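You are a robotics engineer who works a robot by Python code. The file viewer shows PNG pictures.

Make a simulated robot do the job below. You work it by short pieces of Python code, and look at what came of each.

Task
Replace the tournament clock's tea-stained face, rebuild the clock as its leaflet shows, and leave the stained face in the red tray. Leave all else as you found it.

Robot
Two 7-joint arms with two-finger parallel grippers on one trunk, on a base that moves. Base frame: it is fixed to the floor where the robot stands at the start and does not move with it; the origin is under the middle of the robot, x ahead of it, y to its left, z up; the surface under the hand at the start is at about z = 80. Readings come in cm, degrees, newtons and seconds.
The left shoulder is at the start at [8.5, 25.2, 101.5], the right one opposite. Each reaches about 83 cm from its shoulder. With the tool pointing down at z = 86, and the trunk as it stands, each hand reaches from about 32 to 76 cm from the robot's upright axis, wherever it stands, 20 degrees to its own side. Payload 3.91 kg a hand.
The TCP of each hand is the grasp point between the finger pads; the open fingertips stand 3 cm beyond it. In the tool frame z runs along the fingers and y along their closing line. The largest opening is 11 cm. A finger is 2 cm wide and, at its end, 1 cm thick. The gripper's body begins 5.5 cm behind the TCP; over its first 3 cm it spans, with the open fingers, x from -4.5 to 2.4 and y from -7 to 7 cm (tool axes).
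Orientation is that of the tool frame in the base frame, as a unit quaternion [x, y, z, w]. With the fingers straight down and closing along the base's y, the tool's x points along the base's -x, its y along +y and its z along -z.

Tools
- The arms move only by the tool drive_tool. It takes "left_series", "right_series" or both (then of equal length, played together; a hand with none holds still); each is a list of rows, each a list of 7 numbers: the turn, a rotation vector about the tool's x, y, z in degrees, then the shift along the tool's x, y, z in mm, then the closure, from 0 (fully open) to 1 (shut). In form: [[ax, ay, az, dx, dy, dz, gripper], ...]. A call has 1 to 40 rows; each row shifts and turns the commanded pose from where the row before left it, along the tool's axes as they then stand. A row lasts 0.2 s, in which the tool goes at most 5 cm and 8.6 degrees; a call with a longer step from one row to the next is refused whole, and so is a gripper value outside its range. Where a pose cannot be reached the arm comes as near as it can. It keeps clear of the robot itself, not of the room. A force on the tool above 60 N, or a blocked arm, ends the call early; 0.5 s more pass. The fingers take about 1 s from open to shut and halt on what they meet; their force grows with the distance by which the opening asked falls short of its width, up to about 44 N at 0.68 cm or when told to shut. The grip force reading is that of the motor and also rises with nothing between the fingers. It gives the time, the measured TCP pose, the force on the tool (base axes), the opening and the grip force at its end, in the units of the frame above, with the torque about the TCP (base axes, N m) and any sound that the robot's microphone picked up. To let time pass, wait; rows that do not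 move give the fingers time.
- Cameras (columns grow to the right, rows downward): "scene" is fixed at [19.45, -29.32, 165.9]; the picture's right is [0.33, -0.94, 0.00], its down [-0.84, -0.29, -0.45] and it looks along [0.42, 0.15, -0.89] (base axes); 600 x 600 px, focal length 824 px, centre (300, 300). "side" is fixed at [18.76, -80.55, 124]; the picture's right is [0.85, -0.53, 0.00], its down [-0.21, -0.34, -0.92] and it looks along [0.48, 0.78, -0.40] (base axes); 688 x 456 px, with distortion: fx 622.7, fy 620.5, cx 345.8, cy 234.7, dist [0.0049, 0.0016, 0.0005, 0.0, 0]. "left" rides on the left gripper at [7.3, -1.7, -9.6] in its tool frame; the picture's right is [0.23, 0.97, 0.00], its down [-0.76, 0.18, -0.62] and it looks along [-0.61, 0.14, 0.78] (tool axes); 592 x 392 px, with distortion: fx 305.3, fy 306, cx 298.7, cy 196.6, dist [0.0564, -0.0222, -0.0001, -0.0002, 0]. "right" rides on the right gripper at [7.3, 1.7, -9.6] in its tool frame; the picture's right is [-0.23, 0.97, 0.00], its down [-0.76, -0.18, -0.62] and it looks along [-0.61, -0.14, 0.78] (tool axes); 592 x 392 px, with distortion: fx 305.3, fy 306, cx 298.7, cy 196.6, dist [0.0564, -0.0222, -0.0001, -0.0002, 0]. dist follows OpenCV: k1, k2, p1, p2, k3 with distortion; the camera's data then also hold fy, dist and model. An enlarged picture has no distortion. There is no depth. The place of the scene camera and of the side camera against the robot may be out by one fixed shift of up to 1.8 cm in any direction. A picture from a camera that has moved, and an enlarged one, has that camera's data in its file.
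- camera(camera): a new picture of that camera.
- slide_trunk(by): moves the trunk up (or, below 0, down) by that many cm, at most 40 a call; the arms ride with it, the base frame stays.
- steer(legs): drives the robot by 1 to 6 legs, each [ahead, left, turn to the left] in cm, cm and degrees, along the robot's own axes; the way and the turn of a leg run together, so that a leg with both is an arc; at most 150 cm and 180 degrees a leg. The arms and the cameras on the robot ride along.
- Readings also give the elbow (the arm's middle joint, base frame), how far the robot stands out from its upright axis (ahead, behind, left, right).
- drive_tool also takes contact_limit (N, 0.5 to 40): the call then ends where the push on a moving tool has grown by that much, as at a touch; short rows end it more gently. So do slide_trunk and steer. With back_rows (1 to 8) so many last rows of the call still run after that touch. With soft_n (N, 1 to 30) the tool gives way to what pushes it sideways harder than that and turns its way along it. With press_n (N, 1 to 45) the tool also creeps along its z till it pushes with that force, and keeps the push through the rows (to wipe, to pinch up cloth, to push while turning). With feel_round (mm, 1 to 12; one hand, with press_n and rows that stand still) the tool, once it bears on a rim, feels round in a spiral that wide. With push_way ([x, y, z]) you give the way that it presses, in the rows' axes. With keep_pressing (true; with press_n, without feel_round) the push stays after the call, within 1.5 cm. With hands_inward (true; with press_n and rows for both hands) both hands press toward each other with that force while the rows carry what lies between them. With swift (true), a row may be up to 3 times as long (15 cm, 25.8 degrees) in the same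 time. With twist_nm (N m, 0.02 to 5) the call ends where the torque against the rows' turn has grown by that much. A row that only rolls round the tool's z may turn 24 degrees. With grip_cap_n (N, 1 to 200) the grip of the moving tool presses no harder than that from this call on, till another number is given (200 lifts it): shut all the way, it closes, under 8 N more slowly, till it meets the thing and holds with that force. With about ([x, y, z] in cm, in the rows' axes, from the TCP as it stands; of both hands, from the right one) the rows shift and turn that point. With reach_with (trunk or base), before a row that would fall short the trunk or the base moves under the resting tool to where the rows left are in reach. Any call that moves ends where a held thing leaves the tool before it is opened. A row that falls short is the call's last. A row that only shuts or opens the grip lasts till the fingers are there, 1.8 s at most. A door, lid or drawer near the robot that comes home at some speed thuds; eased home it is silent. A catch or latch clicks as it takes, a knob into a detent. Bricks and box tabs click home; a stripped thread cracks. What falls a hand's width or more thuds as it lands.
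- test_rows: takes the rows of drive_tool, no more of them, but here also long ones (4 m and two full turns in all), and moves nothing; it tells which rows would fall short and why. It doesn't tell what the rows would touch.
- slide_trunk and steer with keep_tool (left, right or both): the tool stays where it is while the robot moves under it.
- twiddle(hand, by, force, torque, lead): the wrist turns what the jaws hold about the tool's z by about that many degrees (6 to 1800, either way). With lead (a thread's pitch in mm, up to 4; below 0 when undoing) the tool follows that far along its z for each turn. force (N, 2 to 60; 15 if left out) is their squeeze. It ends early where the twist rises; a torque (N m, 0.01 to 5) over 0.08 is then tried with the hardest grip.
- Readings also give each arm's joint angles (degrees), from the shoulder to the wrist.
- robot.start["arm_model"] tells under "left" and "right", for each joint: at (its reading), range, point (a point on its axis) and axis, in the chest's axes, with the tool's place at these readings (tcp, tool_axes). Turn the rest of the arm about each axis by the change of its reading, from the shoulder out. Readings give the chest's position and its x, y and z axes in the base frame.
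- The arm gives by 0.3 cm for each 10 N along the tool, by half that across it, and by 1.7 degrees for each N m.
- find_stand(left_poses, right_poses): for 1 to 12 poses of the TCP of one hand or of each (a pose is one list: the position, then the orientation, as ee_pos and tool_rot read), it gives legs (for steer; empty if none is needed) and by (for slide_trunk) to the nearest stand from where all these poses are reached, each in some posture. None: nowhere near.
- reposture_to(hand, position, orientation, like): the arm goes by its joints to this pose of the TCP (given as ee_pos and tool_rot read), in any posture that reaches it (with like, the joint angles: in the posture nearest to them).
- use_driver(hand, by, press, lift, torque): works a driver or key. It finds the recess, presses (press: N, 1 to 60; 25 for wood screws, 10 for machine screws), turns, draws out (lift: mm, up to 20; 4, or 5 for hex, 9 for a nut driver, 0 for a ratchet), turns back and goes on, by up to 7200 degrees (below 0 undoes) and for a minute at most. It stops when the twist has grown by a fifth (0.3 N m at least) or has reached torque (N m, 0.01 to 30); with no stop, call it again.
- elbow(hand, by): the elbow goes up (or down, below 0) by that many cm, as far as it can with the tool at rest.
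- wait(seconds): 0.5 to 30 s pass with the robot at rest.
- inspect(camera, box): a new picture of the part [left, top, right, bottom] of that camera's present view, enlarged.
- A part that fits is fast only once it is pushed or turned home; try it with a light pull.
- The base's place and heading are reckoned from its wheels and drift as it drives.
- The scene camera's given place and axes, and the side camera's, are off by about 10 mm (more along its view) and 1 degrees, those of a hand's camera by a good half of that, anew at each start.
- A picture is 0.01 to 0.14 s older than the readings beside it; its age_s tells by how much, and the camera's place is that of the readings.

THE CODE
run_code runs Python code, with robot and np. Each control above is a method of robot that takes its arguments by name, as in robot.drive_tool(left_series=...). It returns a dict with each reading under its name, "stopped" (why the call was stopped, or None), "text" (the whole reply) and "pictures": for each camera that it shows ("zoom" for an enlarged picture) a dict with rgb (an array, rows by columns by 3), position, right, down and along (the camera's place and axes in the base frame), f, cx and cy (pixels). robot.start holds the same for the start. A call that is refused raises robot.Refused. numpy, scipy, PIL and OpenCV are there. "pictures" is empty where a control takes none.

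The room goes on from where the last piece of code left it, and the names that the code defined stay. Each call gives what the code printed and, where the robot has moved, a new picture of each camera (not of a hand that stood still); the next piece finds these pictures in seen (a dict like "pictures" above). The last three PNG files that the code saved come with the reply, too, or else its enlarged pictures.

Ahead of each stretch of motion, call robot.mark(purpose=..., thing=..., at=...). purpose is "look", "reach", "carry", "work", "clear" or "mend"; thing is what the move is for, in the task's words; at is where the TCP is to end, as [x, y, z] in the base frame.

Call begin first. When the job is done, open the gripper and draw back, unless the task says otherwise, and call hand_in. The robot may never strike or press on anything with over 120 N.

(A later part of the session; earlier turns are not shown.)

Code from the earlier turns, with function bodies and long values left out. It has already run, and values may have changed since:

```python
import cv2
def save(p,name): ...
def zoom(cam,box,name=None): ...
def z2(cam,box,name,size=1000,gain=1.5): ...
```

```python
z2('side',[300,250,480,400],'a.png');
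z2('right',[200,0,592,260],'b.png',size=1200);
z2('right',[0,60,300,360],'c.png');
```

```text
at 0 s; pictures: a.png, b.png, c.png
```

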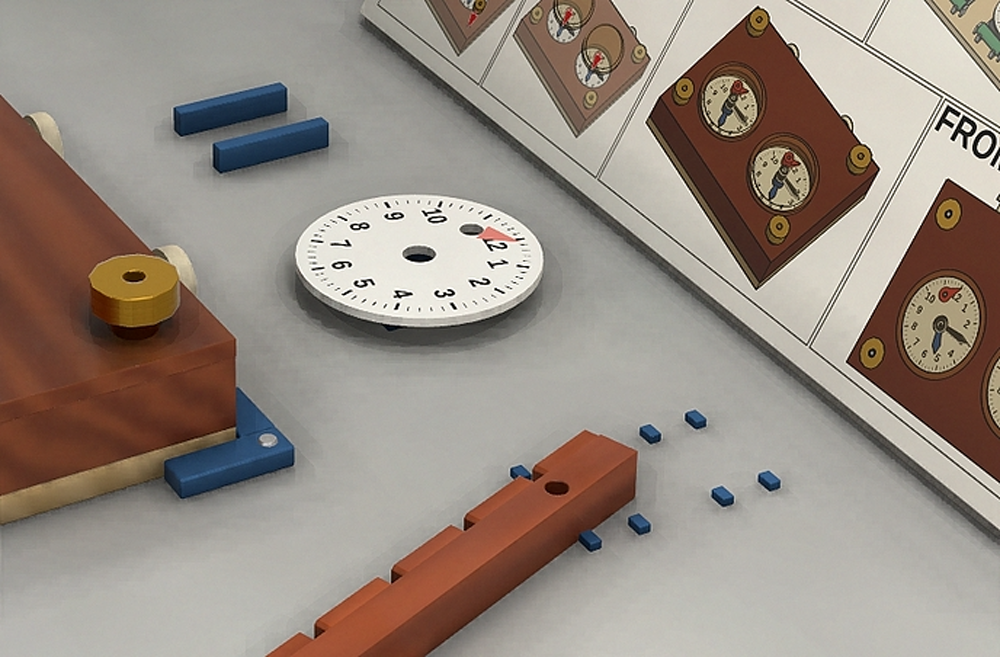

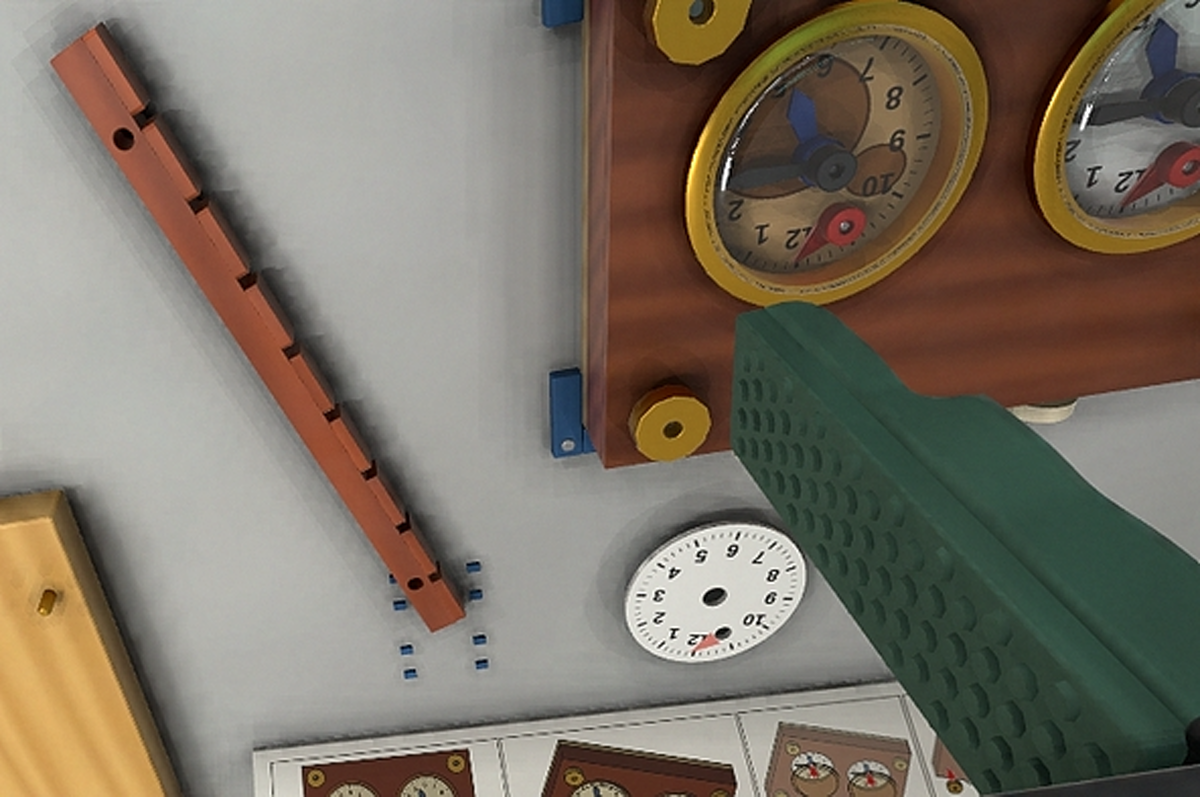

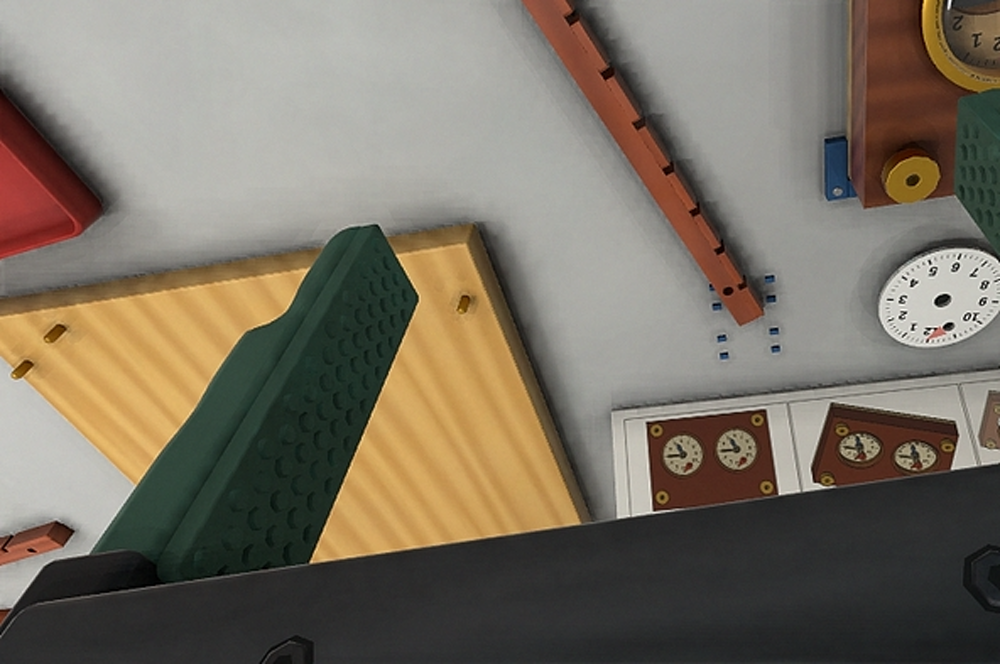

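```python
import time
from scipy.spatial.transform import Rotation as Rot, Slerp
from scipy.optimize import least_squares
np.set_printoptions(precision=3,suppress=True,linewidth=160)
for k,p in robot.start['pictures'].items(): print(k,{a:b for a,b in p.items() if a!='rgb'})
def ray(p,u,v):
    if 'dist' in p and p['dist'] is not None:
        K=np.array([[p['f'],0,p['cx']],[0,p.get('fy',p['f']),p['cy']],[0,0,1.]])
        x,y=cv2.undistortPoints(np.array([[[u,v]]],float),K,np.array(p['dist'],float))[0,0]
    else: x,y=(u-p['cx'])/p['f'],(v-p['cy'])/p['f']
    d=x*p['right']+y*p['down']+p['along']; return np.array(p['position'],float),d/np.linalg.norm(d)
def onz(p,u,v,z):
    o,d=ray(p,u,v); return o+d*(z-o[2])/d[2]
def tri(obs):
    A=np.zeros((3,3));b=np.zeros(3)
    rs=[ray(*o) for o in obs]
    for o,d in rs:
        M=np.eye(3)-np.outer(d,d);A+=M;b+=M@o
    X=np.linalg.solve(A,b)
    return X,[round(float(np.linalg.norm(np.cross(X-o,d))),2) for o,d in rs]
P0=robot.start['pictures']
S,D,Rr,L=P0['scene'],P0['side'],P0['right'],P0['left']
print('nut FR',tri([(S,329,378),(D,305.5,314.5),(Rr,415,141)]))
print('nut NR',tri([(S,280.5,492),(D,206,338.5),(Rr,425,4)]))
print('nut FL',tri([(S,158,311),(D,251,256),(L,232,29)]))
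print('nut NL',onz(D,166,272,85))
print('face',tri([(S,334,290),(D,371.5,308),(Rr,430,195),(L,51,99)]))
print('hub',tri([(S,258.4,429),(D,237,318.5),(Rr,471,54)]))
for n,(u,v) in dict(tray=(47,155),board=(218,162),bar0=(224,14),bar1=(343,203)).items(): print(n,onz(Rr,u,v,81))
```

```text
scene {'position': array([ 19.45, -29.32, 165.9 ]), 'right': array([ 0.329, -0.945,  0.   ]), 'down': array([-0.844, -0.294, -0.449]), 'along': array([ 0.424,  0.147, -0.894]), 'f': 824.2, 'cx': 300.0, 'cy': 300.0, 'age_s': 0.076}
right {'position': array([ 28.58, -29.75, 116.52]), 'right': array([0.228, 0.974, 0.002]), 'down': array([ 0.762, -0.18 ,  0.622]), 'along': array([ 0.606, -0.141, -0.783]), 'f': 305.3, 'cx': 298.7, 'cy': 196.6, 'fy': 306.0, 'dist': array([ 0.056, -0.022, -0.   , -0.   ,  0.   ]), 'model': 'radial', 'age_s': 0.032}
left {'position': array([ 42.97,   2.35, 109.42]), 'right': array([-0.228,  0.974,  0.   ]), 'down': array([0.761, 0.178, 0.624]), 'along': array([ 0.607,  0.142, -0.782]), 'f': 305.3, 'cx': 298.7, 'cy': 196.6, 'fy': 306.0, 'dist': array([ 0.056, -0.022, -0.   , -0.   ,  0.   ]), 'model': 'radial', 'age_s': 0.022}
side {'position': array([ 18.76, -80.55, 124.  ]), 'right': array([ 0.85 , -0.528,  0.   ]), 'down': array([-0.212, -0.341, -0.916]), 'along': array([ 0.483,  0.778, -0.402]), 'f': 622.7, 'cx': 345.8, 'cy': 234.7, 'fy': 620.5, 'dist': array([0.005, 0.002, 0.001, 0.   , 0.   ]), 'model': 'radial', 'age_s': 0.064}
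nut FR (array([ 49.853, -20.956,  83.68 ]), [1.1, 0.03, 1.11])
nut NR (array([ 36.41 , -20.559,  84.603]), [1.02, 0.7, 1.7])
nut FL (array([50.443, -1.637, 83.862]), [1.34, 0.59, 1.82])
nut NL [38.006 -2.839 85.   ]
face (array([ 61.149, -18.162,  80.073]), [1.43, 0.55, 1.16, 1.45])
hub (array([ 42.191, -15.709,  82.926]), [1.2, 0.63, 1.8])
tray [ 41.8   -66.549  81.   ]
board [ 47.747 -45.429  81.   ]
bar0 [ 31.843 -38.081  81.   ]
bar1 [ 58.827 -29.904  81.   ]
at 0 s; pictures: none, as the robot has not moved
```

```python
import pickle,os
t=time.time()
p=zoom('right',[400,100,548,198]); print(p['rgb'].shape,{a:b for a,b in p.items() if a!='rgb'},time.time()-t)
p=zoom('right',[400,100,500,200]); print(p['rgb'].shape,{a:b for a,b in p.items() if a!='rgb'})
p=zoom('side',[200,300,300,400]); print(p['rgb'].shape,{a:b for a,b in p.items() if a!='rgb'})
p=zoom('side',[200,300,372,414]); print(p['rgb'].shape,{a:b for a,b in p.items() if a!='rgb'})
r=robot.inspect(camera='left',box=[100,60,248,158]); print(r.keys()); print(r['text'])
print(repr(P0['right']['position']),P0['right']['right'].tolist(), robot.start['right_ee_pos'],robot.start['right_tool_rot'])
print(os.listdir('.'))
for n,(u,v) in dict(farleft=(92,227),nearedge=(180,450),backcorner=(363,180)).items(): print(n,onz(D,u,v,80))
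z2('left',[100,60,248,158],'a.png');z2('left',[370,120,518,218],'b.png');
```

```text
(393, 592, 3) {'position': array([ 28.58, -29.75, 116.52]), 'right': array([0.228, 0.974, 0.002]), 'down': array([ 0.762, -0.18 ,  0.622]), 'along': array([ 0.606, -0.141, -0.783]), 'f': 1237.9, 'cx': -399.6, 'cy': 386.6, 'age_s': 0.032} 1.2046480178833008
(393, 592, 3) {'position': array([ 28.58, -29.75, 116.52]), 'right': array([0.228, 0.974, 0.002]), 'down': array([ 0.762, -0.18 ,  0.622]), 'along': array([ 0.606, -0.141, -0.783]), 'f': 1213.2, 'cx': -295.5, 'cy': 378.9, 'age_s': 0.032}
(452, 688, 3) {'position': array([ 18.76, -80.55, 124.  ]), 'right': array([ 0.85 , -0.528,  0.   ]), 'down': array([-0.212, -0.341, -0.916]), 'along': array([ 0.483,  0.778, -0.402]), 'f': 2809.2, 'cx': 775.8, 'cy': -295.5, 'age_s': 0.064}
(452, 688, 3) {'position': array([ 18.76, -80.55, 124.  ]), 'right': array([ 0.85 , -0.528,  0.   ]), 'down': array([-0.212, -0.341, -0.916]), 'along': array([ 0.483,  0.778, -0.402]), 'f': 2464.4, 'cx': 580.4, 'cy': -259.3, 'age_s': 0.064}
dict_keys(['stopped', 'text', '4.05 times; it has an f, cx and cy of its own', 'pictures'])
4.05 times; it has an f, cx and cy of its own
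array([ 28.58, -29.75, 116.52]) [0.2282, 0.9736, 0.0019] [35.89, -31.46, 106.79] [0.0, 1.0, -0.001, 0.0]
['now.json', '.link', '.new', 'a.png', '.mark', 'c.png', '.shown', 'printed.txt', 'pics', 'b.png']
farleft [34.537 31.896 80.   ]
nearedge [ 30.017 -31.577  80.   ]
backcorner [90.802 28.265 80.   ]
at 0 s; pictures: a.png, b.png
```

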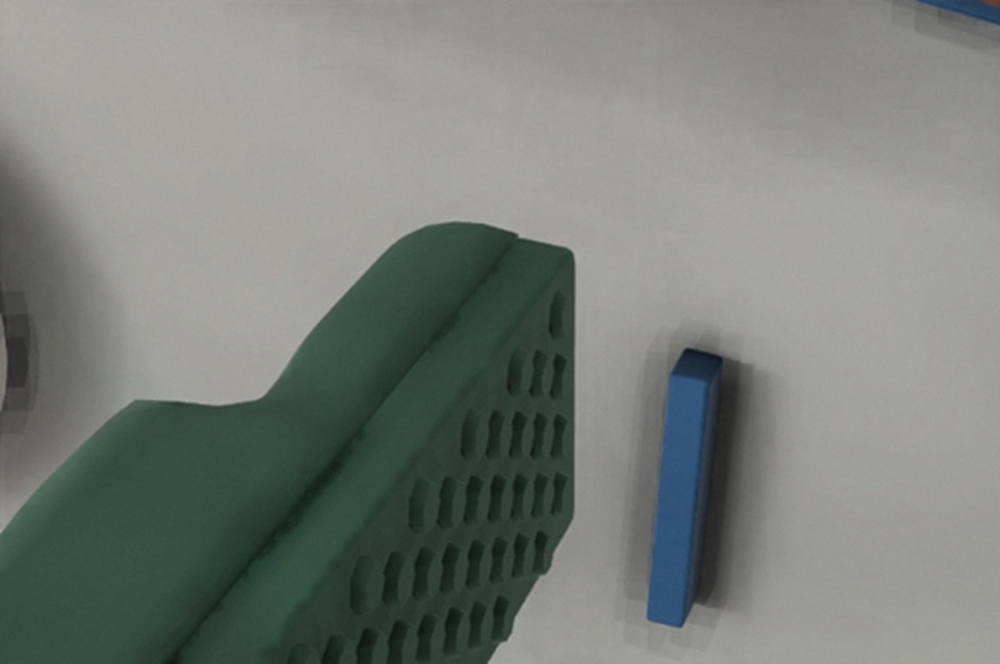

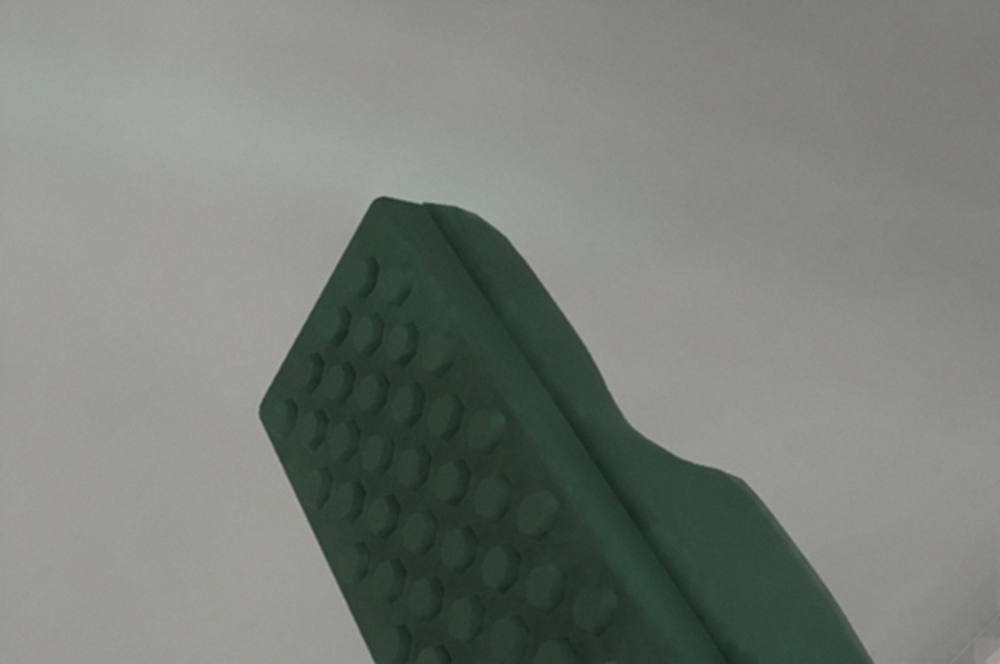

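```python
CAMI={'scene':(600,600,824.2,300,300),'side':(688,456,622.7,345.8,234.7),'left':(592,392,305.3,298.7,196.6),'right':(592,392,305.3,298.7,196.6)}
STATE={k:v for k,v in robot.start.items() if k not in('pictures','arm_model')}
VIEWS={}
def hires(cam,box,s,name=None):
    W,H,f,cx,cy=CAMI[cam]
    l,t,r,b=box
    tw,th=W/s,H/s
    nx=max(1,int(np.ceil((r-l-tw*0.06)/(tw*0.92))));ny=max(1,int(np.ceil((b-t-th*0.06)/(th*0.92))))
    F=f*s;CX=(cx-l)*s;CY=(cy-t)*s
    w,h=int((r-l)*s),int((b-t)*s)
    out=np.zeros((h,w,3),np.uint8);best=np.zeros((h,w))
    xs=np.linspace(l,r-tw,nx) if nx>1 else [(l+r-tw)/2]
    ys=np.linspace(t,b-th,ny) if ny>1 else [(t+b-th)/2]
    for y in ys:
        for x in xs:
            x=min(max(x,0),W-tw);y=min(max(y,0),H-th)
            p=zoom(cam,[float(x),float(y),float(x+tw),float(y+th)])
            k=F/p['f']
            # pixel-edge convention for cx,cy
            M=np.array([[k,0,CX-k*p['cx']+0.5*k-0.5],[0,k,CY-k*p['cy']+0.5*k-0.5]])
            im=cv2.warpAffine(p['rgb'],M,(w,h),flags=cv2.INTER_CUBIC,borderMode=cv2.BORDER_REPLICATE)
            hh,ww=p['rgb'].shape[:2]
            wy=np.minimum(np.arange(hh)+1,hh-np.arange(hh));wx=np.minimum(np.arange(ww)+1,ww-np.arange(ww))
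            wt=cv2.warpAffine(np.minimum.outer(wy,wx).astype(np.float32),M,(w,h))
            m=wt>best;out[m]=im[m];best[m]=wt[m]
    v=dict(rgb=out,f=F,cx=CX,cy=CY,position=p['position'],right=p['right'],down=p['down'],along=p['along'],cam=cam,state=dict(STATE))
    if name: VIEWS[name]=v
    return v
t=time.time()
hires('scene',[120,0,600,560],3,'S0');print(time.time()-t)
hires('side',[130,90,670,420],4,'D0');print(time.time()-t)
hires('right',[130,0,592,300],4,'R0');print(time.time()-t)
hires('left',[0,0,500,240],4,'L0');print(time.time()-t)
save(VIEWS['R0'],'a.png');save(VIEWS['L0'],'b.png');save(VIEWS['D0'],'c.png')
```

```text
13.520100593566895
37.54837083816528
57.87963032722473
71.72692275047302
at 0 s; pictures: a.png, b.png
```

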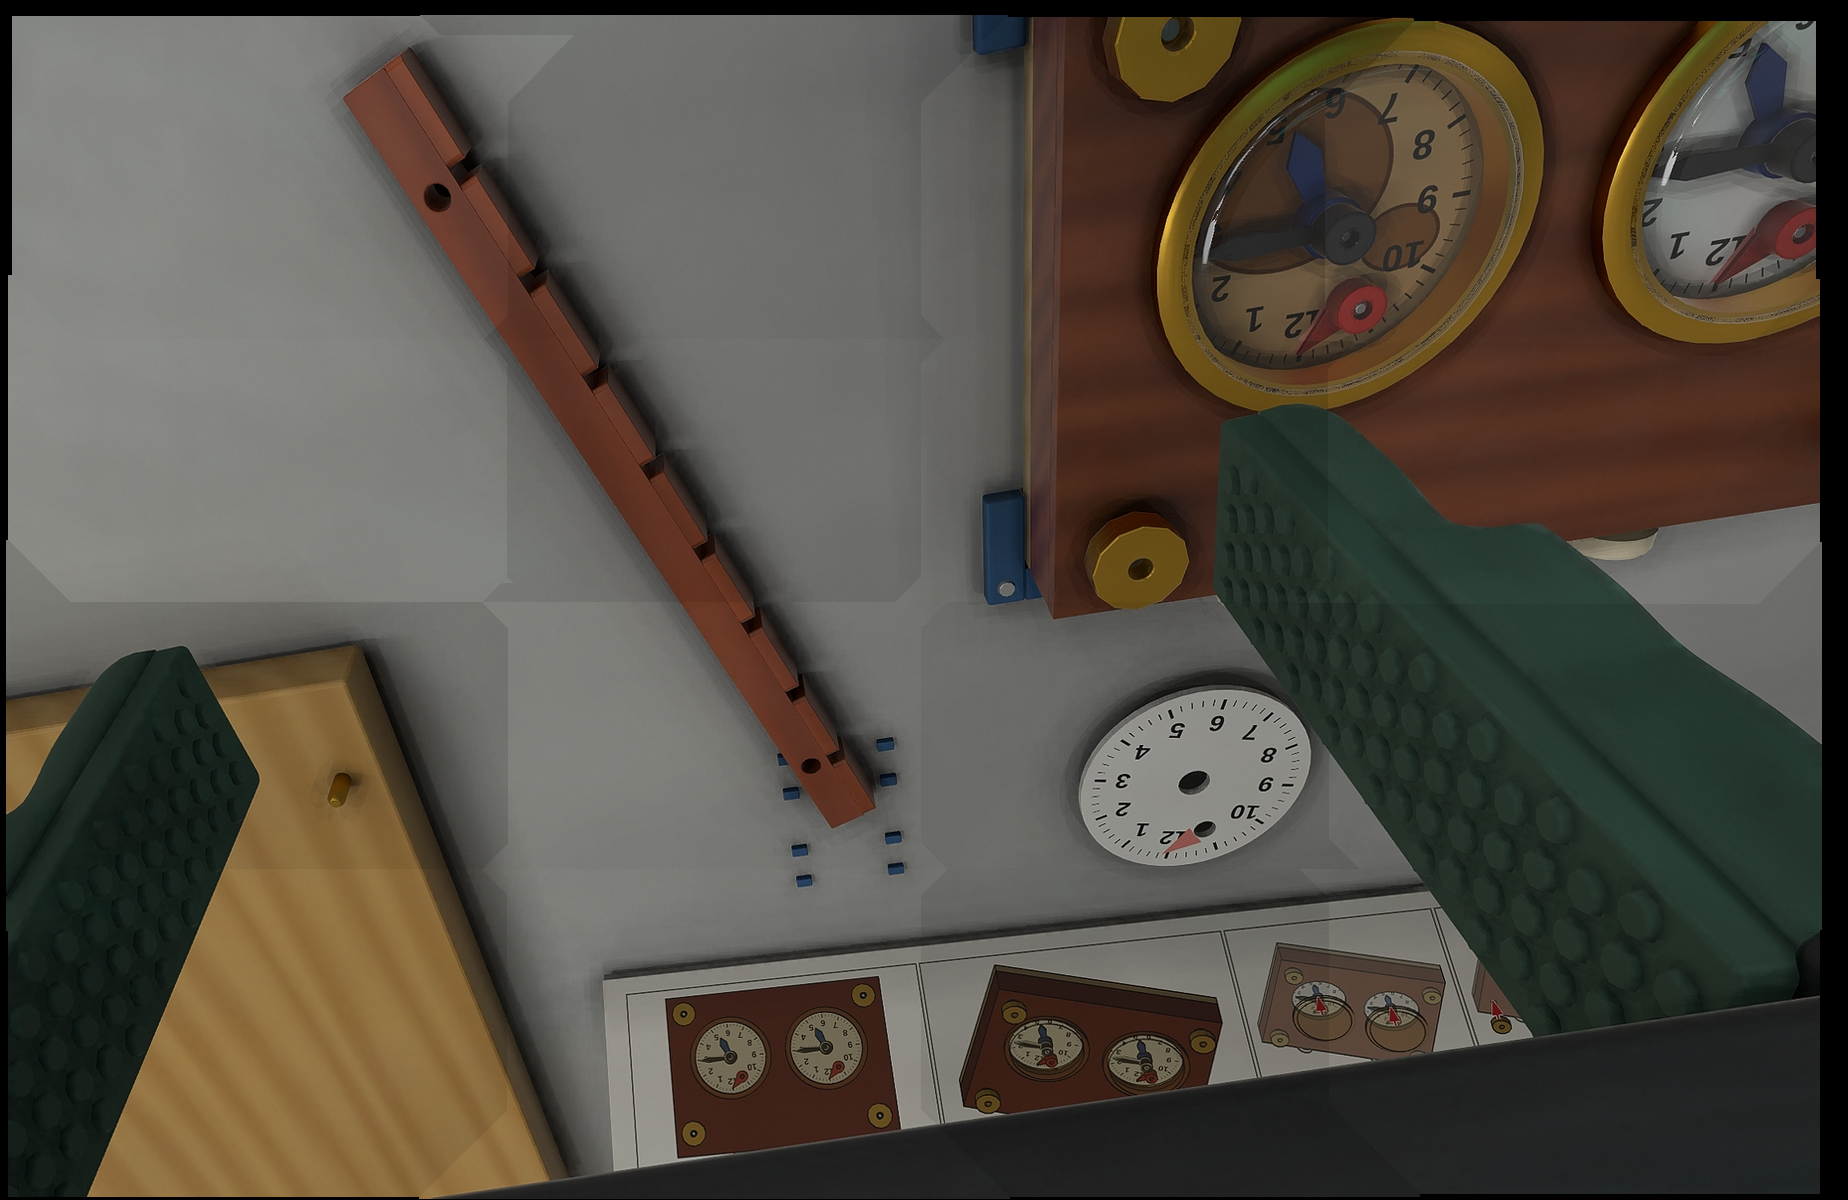

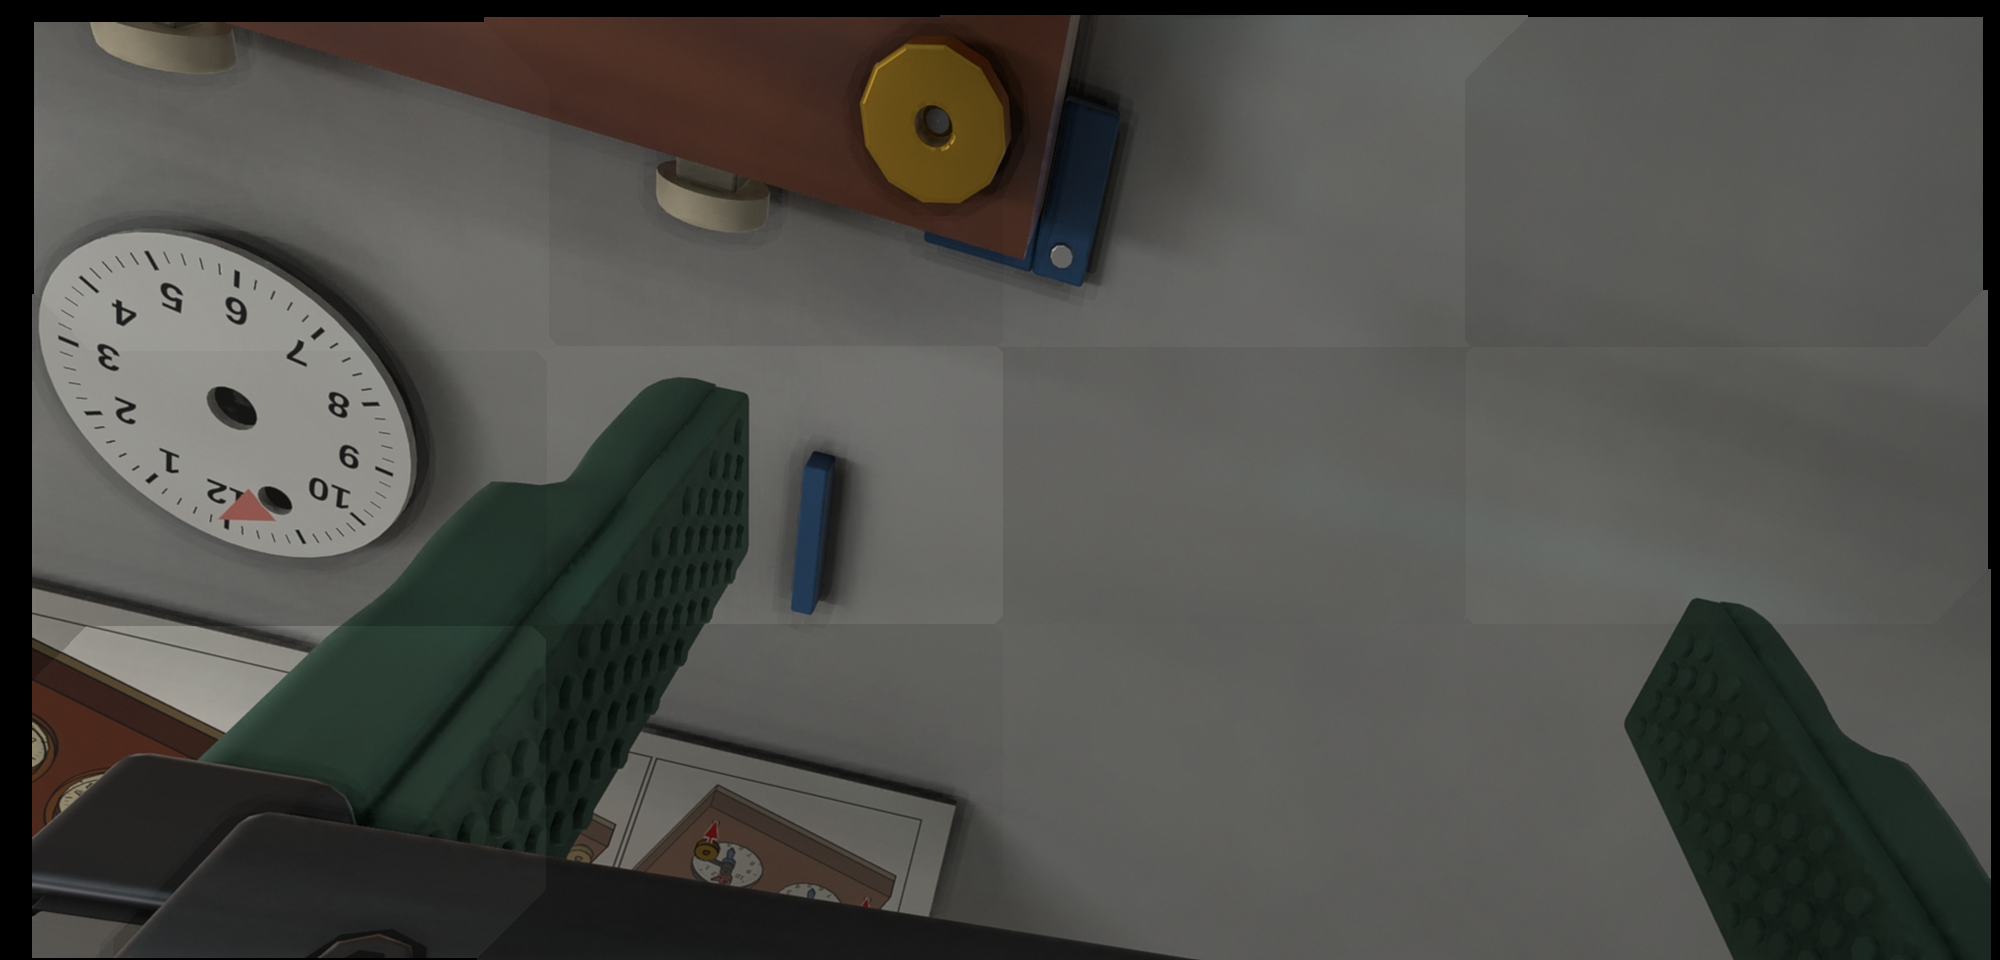

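View /workdir/runs/start0/c.png

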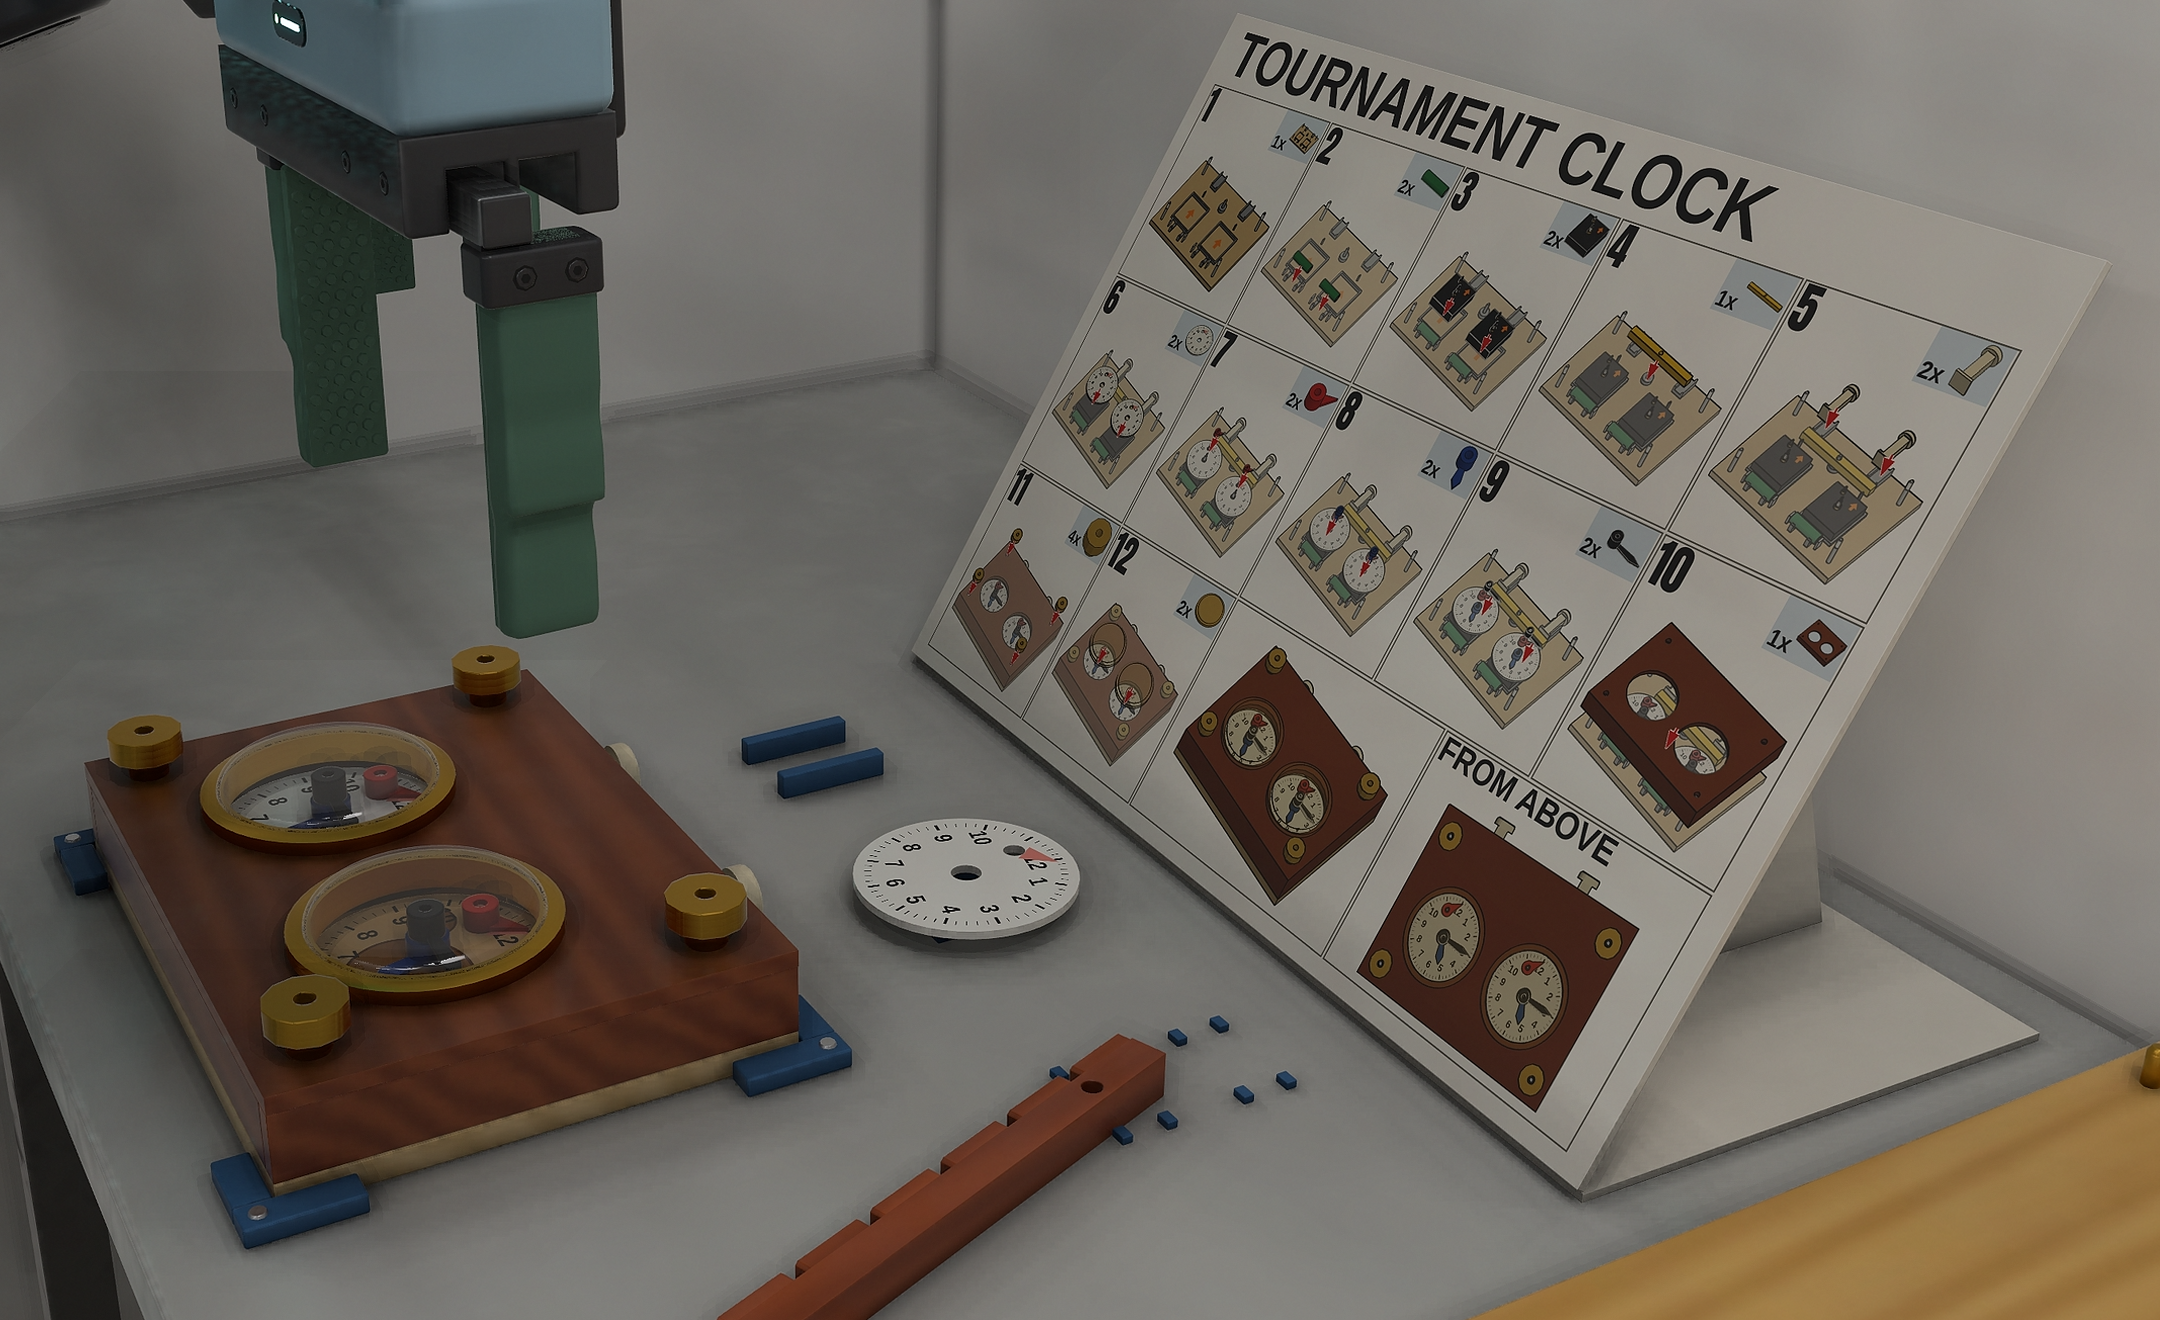

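```python
save(VIEWS['S0'],'a.png');print(VIEWS['S0']['rgb'].shape,VIEWS['D0']['rgb'].shape)
```

```text
(1680, 1440, 3) (1320, 2160, 3)
at 0 s; pictures: a.png
```

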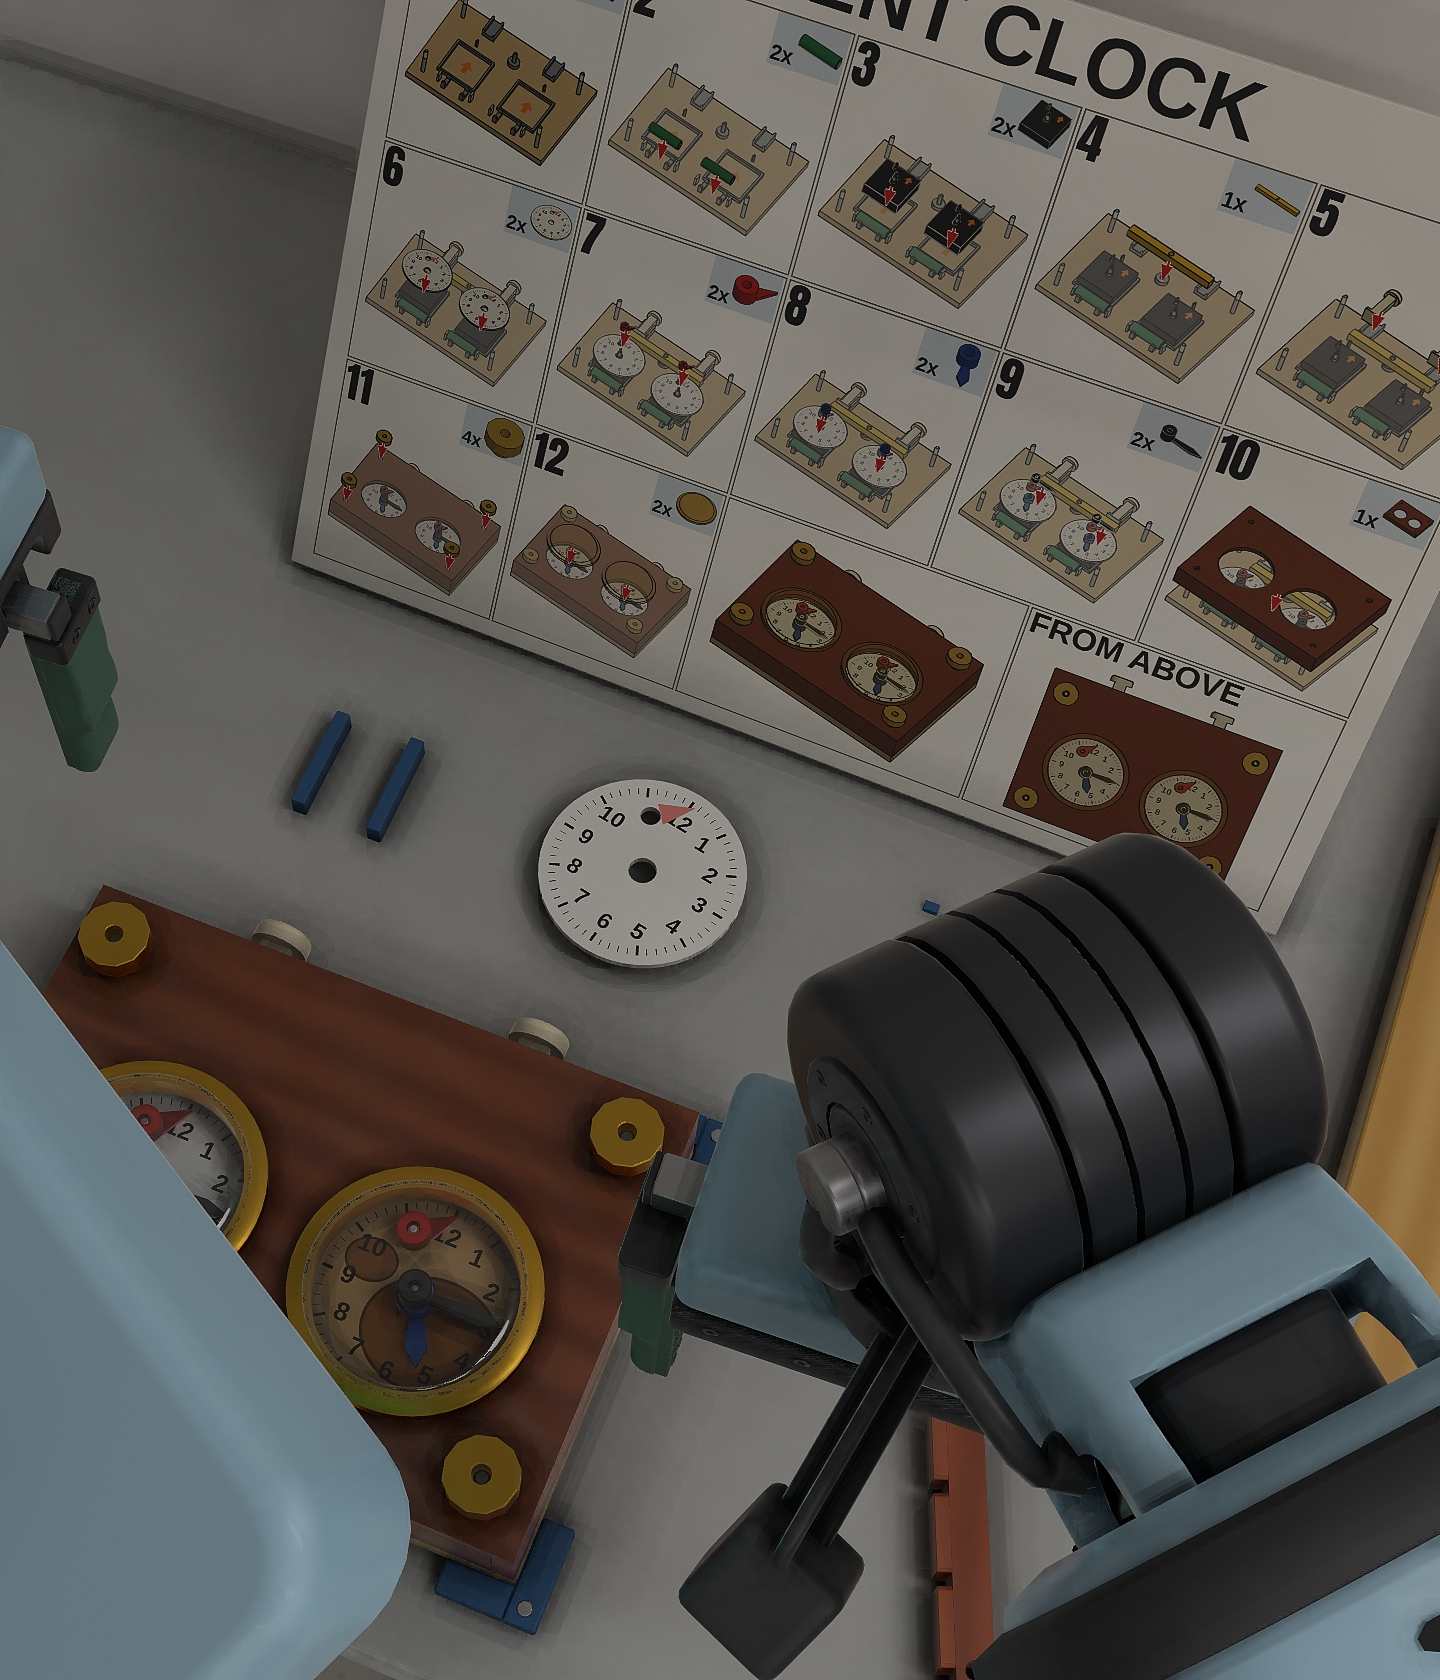

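```python
for c in('left','right'): print(c,[P0[c][k].tolist() for k in('right','down','along')])
def camR(p):
    R=np.array([p['right'],p['down'],p['along']],float).T
    u,s,vt=np.linalg.svd(R);return u@vt
Rdown=Rot.from_quat([0,1,0,0]).as_matrix()
Ml=Rdown.T@camR(P0['left']);Mr=Rdown.T@camR(P0['right'])
Fy=np.diag([1,-1,1]);Fx=np.diag([-1,1,1])
Mavg=Rot.from_matrix([Mr,Fy@Ml@Fx]).mean().as_matrix()
MN={'right':(np.array([7.3,1.7,-9.6]),Mavg),'left':(np.array([7.3,-1.7,-9.6]),Fy@Mavg@Fx)}
print(Mavg.T)
OBS={}
def ob(view,**kw):
    for k,uv in kw.items(): OBS[(view,k)]=(np.array(uv[:2],float),uv[2] if len(uv)>2 else 1.2)
ob('S0',nutFL=(114,933),nutFR=(627,1131),nutNR=(482,1474),faceC=(642.5,870),faceH=(651,816),hubR=(415,1287),flagR=(413,1228),flagL=(145,1120),scrNR=(524.5,1609),faTL=(1066,693),faTR=(1255,763),faBL=(1025,797),faL=(1085,772),faR=(1184,809),frBL=(314,553),cFL=(104,885),cFR=(699,1114))
ob('D0',nutFL=(486,659),nutFR=(705,893),nutNR=(305,999),nutNL=(145,730),faceC=(966,872),faceH=(1014,850),hubR=(426,908),flagR=(480,903),hubL=(328,775),flagL=(380,772),scrNR=(257,1212),scrFR=(828,1043),scrNL=(72,837),faTL=(1451,835),faTR=(1608,943),faBL=(1381,963),faBR=(1531,1079),faL=(1442,937),faR=(1523,997),frBL=(929,644),cFL=(527,670),cFR=(799,950),cNR=(265,1100),cNL=(86,763),barH=(1092,1086))
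ob('R0',nutFR=(1140,568),nutNR=(1177,34),faceC=(1194,782),faceH=(1205,829),hubR=(1350,237),flagR=(1362,309),flagL=(1803,233),scrFR=(1006,589),faBL=(863,995),faBR=(684,1014),faTL=(880,1115),faTR=(694,1134),faL=(826,1047),faR=(730,1056),cFR=(1055,618),barH=(811,766))
ob('L0',nutFL=(935,127),faceC=(232,408),faceH=(275,500),frBL=(921,820),cFL=(1024,259),scrFL=(1062,256))
TIPS={'R0':[((1,-1),(187,644)),((-1,-1),(261,780)),((1,1),(1222,420)),((-1,1),(1215,591))],
      'L0':[((1,-1),(750,393)),((-1,-1),(750,552)),((1,1),(1695,597)),((-1,1),(1622,724))]}
def toolmeas(v):
    h=v['cam'];Rc=camR(v);Rt=Rc@MN[h][1].T
    pc=np.array(v['position'])-Rt@MN[h][0]
    return pc,Rt,np.array(v['state'][h+'_ee_pos']),Rot.from_quat(v['state'][h+'_tool_rot']).as_matrix()
CAL={c:np.zeros(6) for c in CAMI};VD={};PTS={};TIP=np.array([1.0,3.0,0.0])
def rv(w): return Rot.from_rotvec(np.radians(w)).as_matrix()
def toolpose(v,vd=None):
    if 'tp' in v: p,R=v['tp']
    else:
        pc,Rt,pe,Re=toolmeas(v);p=(pc+pe)/2;R=Rot.from_matrix([Rt,Re]).mean().as_matrix();v['tp']=(p,R)
    if vd is not None: return p+vd[:3],rv(vd[3:])@R
    return p,R
def campose(v,cal=None,vd=None):
    c=v['cam'];k=(cal or CAL)[c]
    if c in('scene','side'): return np.array(v['position'])+k[:3],camR(v)@rv(k[3:])
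    p,R=toolpose(v,vd)
    return p+R@(MN[c][0]+k[:3]),R@MN[c][1]@rv(k[3:])
def prj(v,pose,X):
    q=(np.asarray(X,float)-pose[0])@pose[1]
    return np.stack([v['f']*q[...,0]/q[...,2]+v['cx'],v['f']*q[...,1]/q[...,2]+v['cy']],-1)
def cp(n): return campose(VIEWS[n],None,VD.get(n))
def proj(n,X): return prj(VIEWS[n],cp(n),X)
def rayv(n,uv):
    v=VIEWS[n];o,R=cp(n);d=R@np.array([(uv[0]-v['cx'])/v['f'],(uv[1]-v['cy'])/v['f'],1]);return o,d/np.linalg.norm(d)
def atz(n,uv,z):
    o,d=rayv(n,uv);return o+d*(z-o[2])/d[2]
def triv(obs):
    A=np.zeros((3,3));b=np.zeros(3);rs=[rayv(n,uv) for n,uv in obs]
    for (o,d) in rs:
        M=np.eye(3)-np.outer(d,d);A+=M;b+=M@o
    X=np.linalg.solve(A,b)
    return X,[round(float(np.linalg.norm(np.cross(X-o,d))),3) for o,d in rs]
SAMEZ=[['nutFL','nutFR','nutNR','nutNL'],['cFL','cFR','cNR','cNL'],['scrNR','scrFR','scrNL','scrFL'],['faceC','faceH'],['hubR','hubL'],['flagR','flagL']]
PRIOR={}
def BA(verbose=True,sp=0.07,sr=0.1):
    global TIP
    names=sorted({k for _,k in OBS});views=sorted({n for n,_ in OBS}|set(TIPS))
    hv=[n for n in views if VIEWS[n]['cam'] in('left','right')]
    cnt={k:[n for n,kk in OBS if kk==k] for k in names}
    inz={k for g in SAMEZ for k in g}
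    names=[k for k in names if len(cnt[k])>1 or k in inz]
    for k in names:
        if k not in PTS:
            PTS[k]=triv([(n,OBS[(n,k)][0]) for n in cnt[k]])[0] if len(cnt[k])>1 else atz(cnt[k][0],OBS[(cnt[k][0],k)][0],83)
    cams=list(CAMI);ix={k:i for i,k in enumerate(names)}
    x0=np.concatenate([CAL[c] for c in cams]+[VD.get(n,np.zeros(6)) for n in hv]+[TIP]+[PTS[k] for k in names])
    per={n:[k for k in names if (n,k) in OBS] for n in views}
    arr={n:(np.array([ix[k] for k in per[n]],int),np.array([OBS[(n,k)][0] for k in per[n]]).reshape(-1,2),np.array([OBS[(n,k)][1] for k in per[n]])) for n in views}
    def unpack(x):
        cal={c:x[6*i:6*i+6] for i,c in enumerate(cams)};o=24
        vd={n:x[o+6*i:o+6*i+6] for i,n in enumerate(hv)};o+=6*len(hv)
        return cal,vd,x[o:o+3],x[o+3:].reshape(-1,3)
    def res(x,rep=False):
        cal,vd,tip,X=unpack(x);r=[]
        for n in views:
            v=VIEWS[n];pose=campose(v,cal,vd.get(n));i,uv,s=arr[n]
            if len(i):
                e=prj(v,pose,X[i])-uv;r.append((e/s[:,None]).ravel())
                if rep: print(n,'rms %.2f'%np.sqrt((e**2).mean()),{k:np.round(q,1).tolist() for k,q,ss in zip(per[n],e,s) if np.abs(q).max()>2.2*ss})
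            if n in TIPS:
                p,R=toolpose(v,vd[n]);w=v['state'][v['cam']+'_gripper_width']/2
                T=np.array([[a*tip[0],b*(w+tip[2]),tip[1]] for (a,b),_ in TIPS[n]])
                e=prj(v,pose,p+T@R.T)-np.array([q for _,q in TIPS[n]]);r.append(e.ravel()/2.5)
                if rep: print(n,'tips',np.round(e,1).tolist())
        for c in cams: r.append(cal[c]/(np.array([1.5]*3+[1]*3) if c in('scene','side') else np.array([.6]*3+[.6]*3)))
        for n in hv: r.append(vd[n]/np.array([sp]*3+[sr]*3))
        r.append((tip-[1,3,0])/[.1,.03,.03])
        for g in SAMEZ:
            z=X[[ix[k] for k in g if k in ix],2]
            if len(z)>1: r.append((z-z.mean())/0.01)
        for k,(P,s) in PRIOR.items():
            if k in ix: r.append((X[ix[k]]-P)/s)
        return np.concatenate(r)
    s=least_squares(res,x0,loss='soft_l1',f_scale=2.0,x_scale='jac',max_nfev=60)
    cal,vd,TIP,X=unpack(s.x);CAL.update(cal);VD.update(vd)
    for k in names: PTS[k]=X[ix[k]]
    C=np.linalg.pinv(s.jac.T@s.jac);sd=np.sqrt(np.diag(C));sX=unpack(sd)[3]
    if verbose:
        res(s.x,True)
        for c in cams: print(c,CAL[c],'+-',unpack(sd)[0][c])
        for n in hv: print(n,VD[n])
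        print('tip',TIP)
        for k in names:
            if not k.startswith('_'): print(k,PTS[k],'+-',np.round(sX[ix[k]],2))
BA()
```

```text
left [[-0.2276, 0.9738, 0.0004], [0.7613, 0.1777, 0.6236], [0.6071, 0.1422, -0.7818]]
right [[0.2282, 0.9736, 0.0019], [0.7619, -0.1797, 0.6223], [0.6062, -0.1407, -0.7827]]
[[-0.228  0.974 -0.001]
 [-0.762 -0.179 -0.623]
 [-0.607 -0.141  0.782]]
D0 rms 0.89 {'cFR': [0.8, 4.1]}
L0 rms 0.32 {}
L0 tips [[0.7, -0.8], [-0.7, -0.3], [-0.3, -0.4], [1.5, 0.7]]
R0 rms 0.50 {}
R0 tips [[-2.5, 0.1], [-0.3, -1.0], [1.1, 0.6], [0.1, 0.2]]
S0 rms 0.66 {}
scene [-0.596  0.517 -1.185 -0.141 -0.218 -0.117] +- [0.739 0.427 0.397 0.319 0.33  0.154]
side [-0.928 -0.829  0.58   0.37  -0.334 -0.428] +- [0.684 0.403 0.399 0.172 0.216 0.179]
left [-0.819 -0.299  0.249  0.008  0.317  0.218] +- [0.178 0.099 0.313 0.361 0.299 0.149]
right [-0.865 -0.45   1.511  0.147  0.203  0.147] +- [0.17  0.076 0.281 0.276 0.262 0.13 ]
L0 [ 0.894 -0.047 -0.005 -0.019 -0.011  0.002]
R0 [ 0.862  0.057 -0.229  0.039  0.013  0.055]
tip [ 0.933  3.015 -0.191]
barH [ 56.743 -31.225  80.74 ] +- [0.71 0.16 0.44]
cFL [52.525  0.409 82.817] +- [0.71 0.11 0.44]
cFR [ 51.235 -23.126  82.823] +- [0.7  0.1  0.44]
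cNL [35.627  1.28  82.819] +- [0.68 0.22 0.44]
cNR [ 34.292 -22.026  82.819] +- [0.67 0.15 0.44]
faBL [ 68.478 -30.988  81.159] +- [0.75 0.18 0.45]
faBR [ 67.811 -38.319  81.254] +- [0.74 0.22 0.44]
faL [ 69.234 -32.803  82.871] +- [0.75 0.19 0.44]
faR [ 68.893 -36.677  82.882] +- [0.75 0.21 0.44]
faTL [ 70.815 -31.188  85.318] +- [0.75 0.18 0.43]
faTR [ 70.172 -38.495  85.361] +- [0.75 0.22 0.43]
faceC [ 61.019 -17.927  80.276] +- [0.73 0.12 0.45]
faceH [ 63.383 -17.473  80.274] +- [0.74 0.13 0.45]
flagL [44.456 -4.709 82.784] +- [0.69 0.11 0.44]
flagR [ 43.873 -15.108  82.786] +- [0.69 0.08 0.44]
frBL [70.668 -0.503 79.974] +- [0.78 0.14 0.48]
hubL [42.202 -5.847 83.779] +- [0.69 0.19 0.44]
hubR [ 41.634 -16.06   83.78 ] +- [0.68 0.09 0.44]
nutFL [50.11  -1.368 84.631] +- [0.7  0.1  0.43]
nutFR [ 49.013 -21.15   84.637] +- [0.69 0.09 0.43]
nutNL [37.336 -0.859 84.634] +- [0.68 0.19 0.43]
nutNR [ 36.214 -20.457  84.636] +- [0.67 0.08 0.43]
scrFL [53.131  1.064 79.836] +- [0.71 0.12 0.45]
scrFR [ 51.764 -23.998  79.833] +- [0.71 0.12 0.45]
scrNL [34.855  1.604 79.837] +- [0.68 0.23 0.45]
scrNR [ 33.455 -22.919  79.832] +- [0.67 0.11 0.45]
at 0 s; pictures: none, as the robot has not moved
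```

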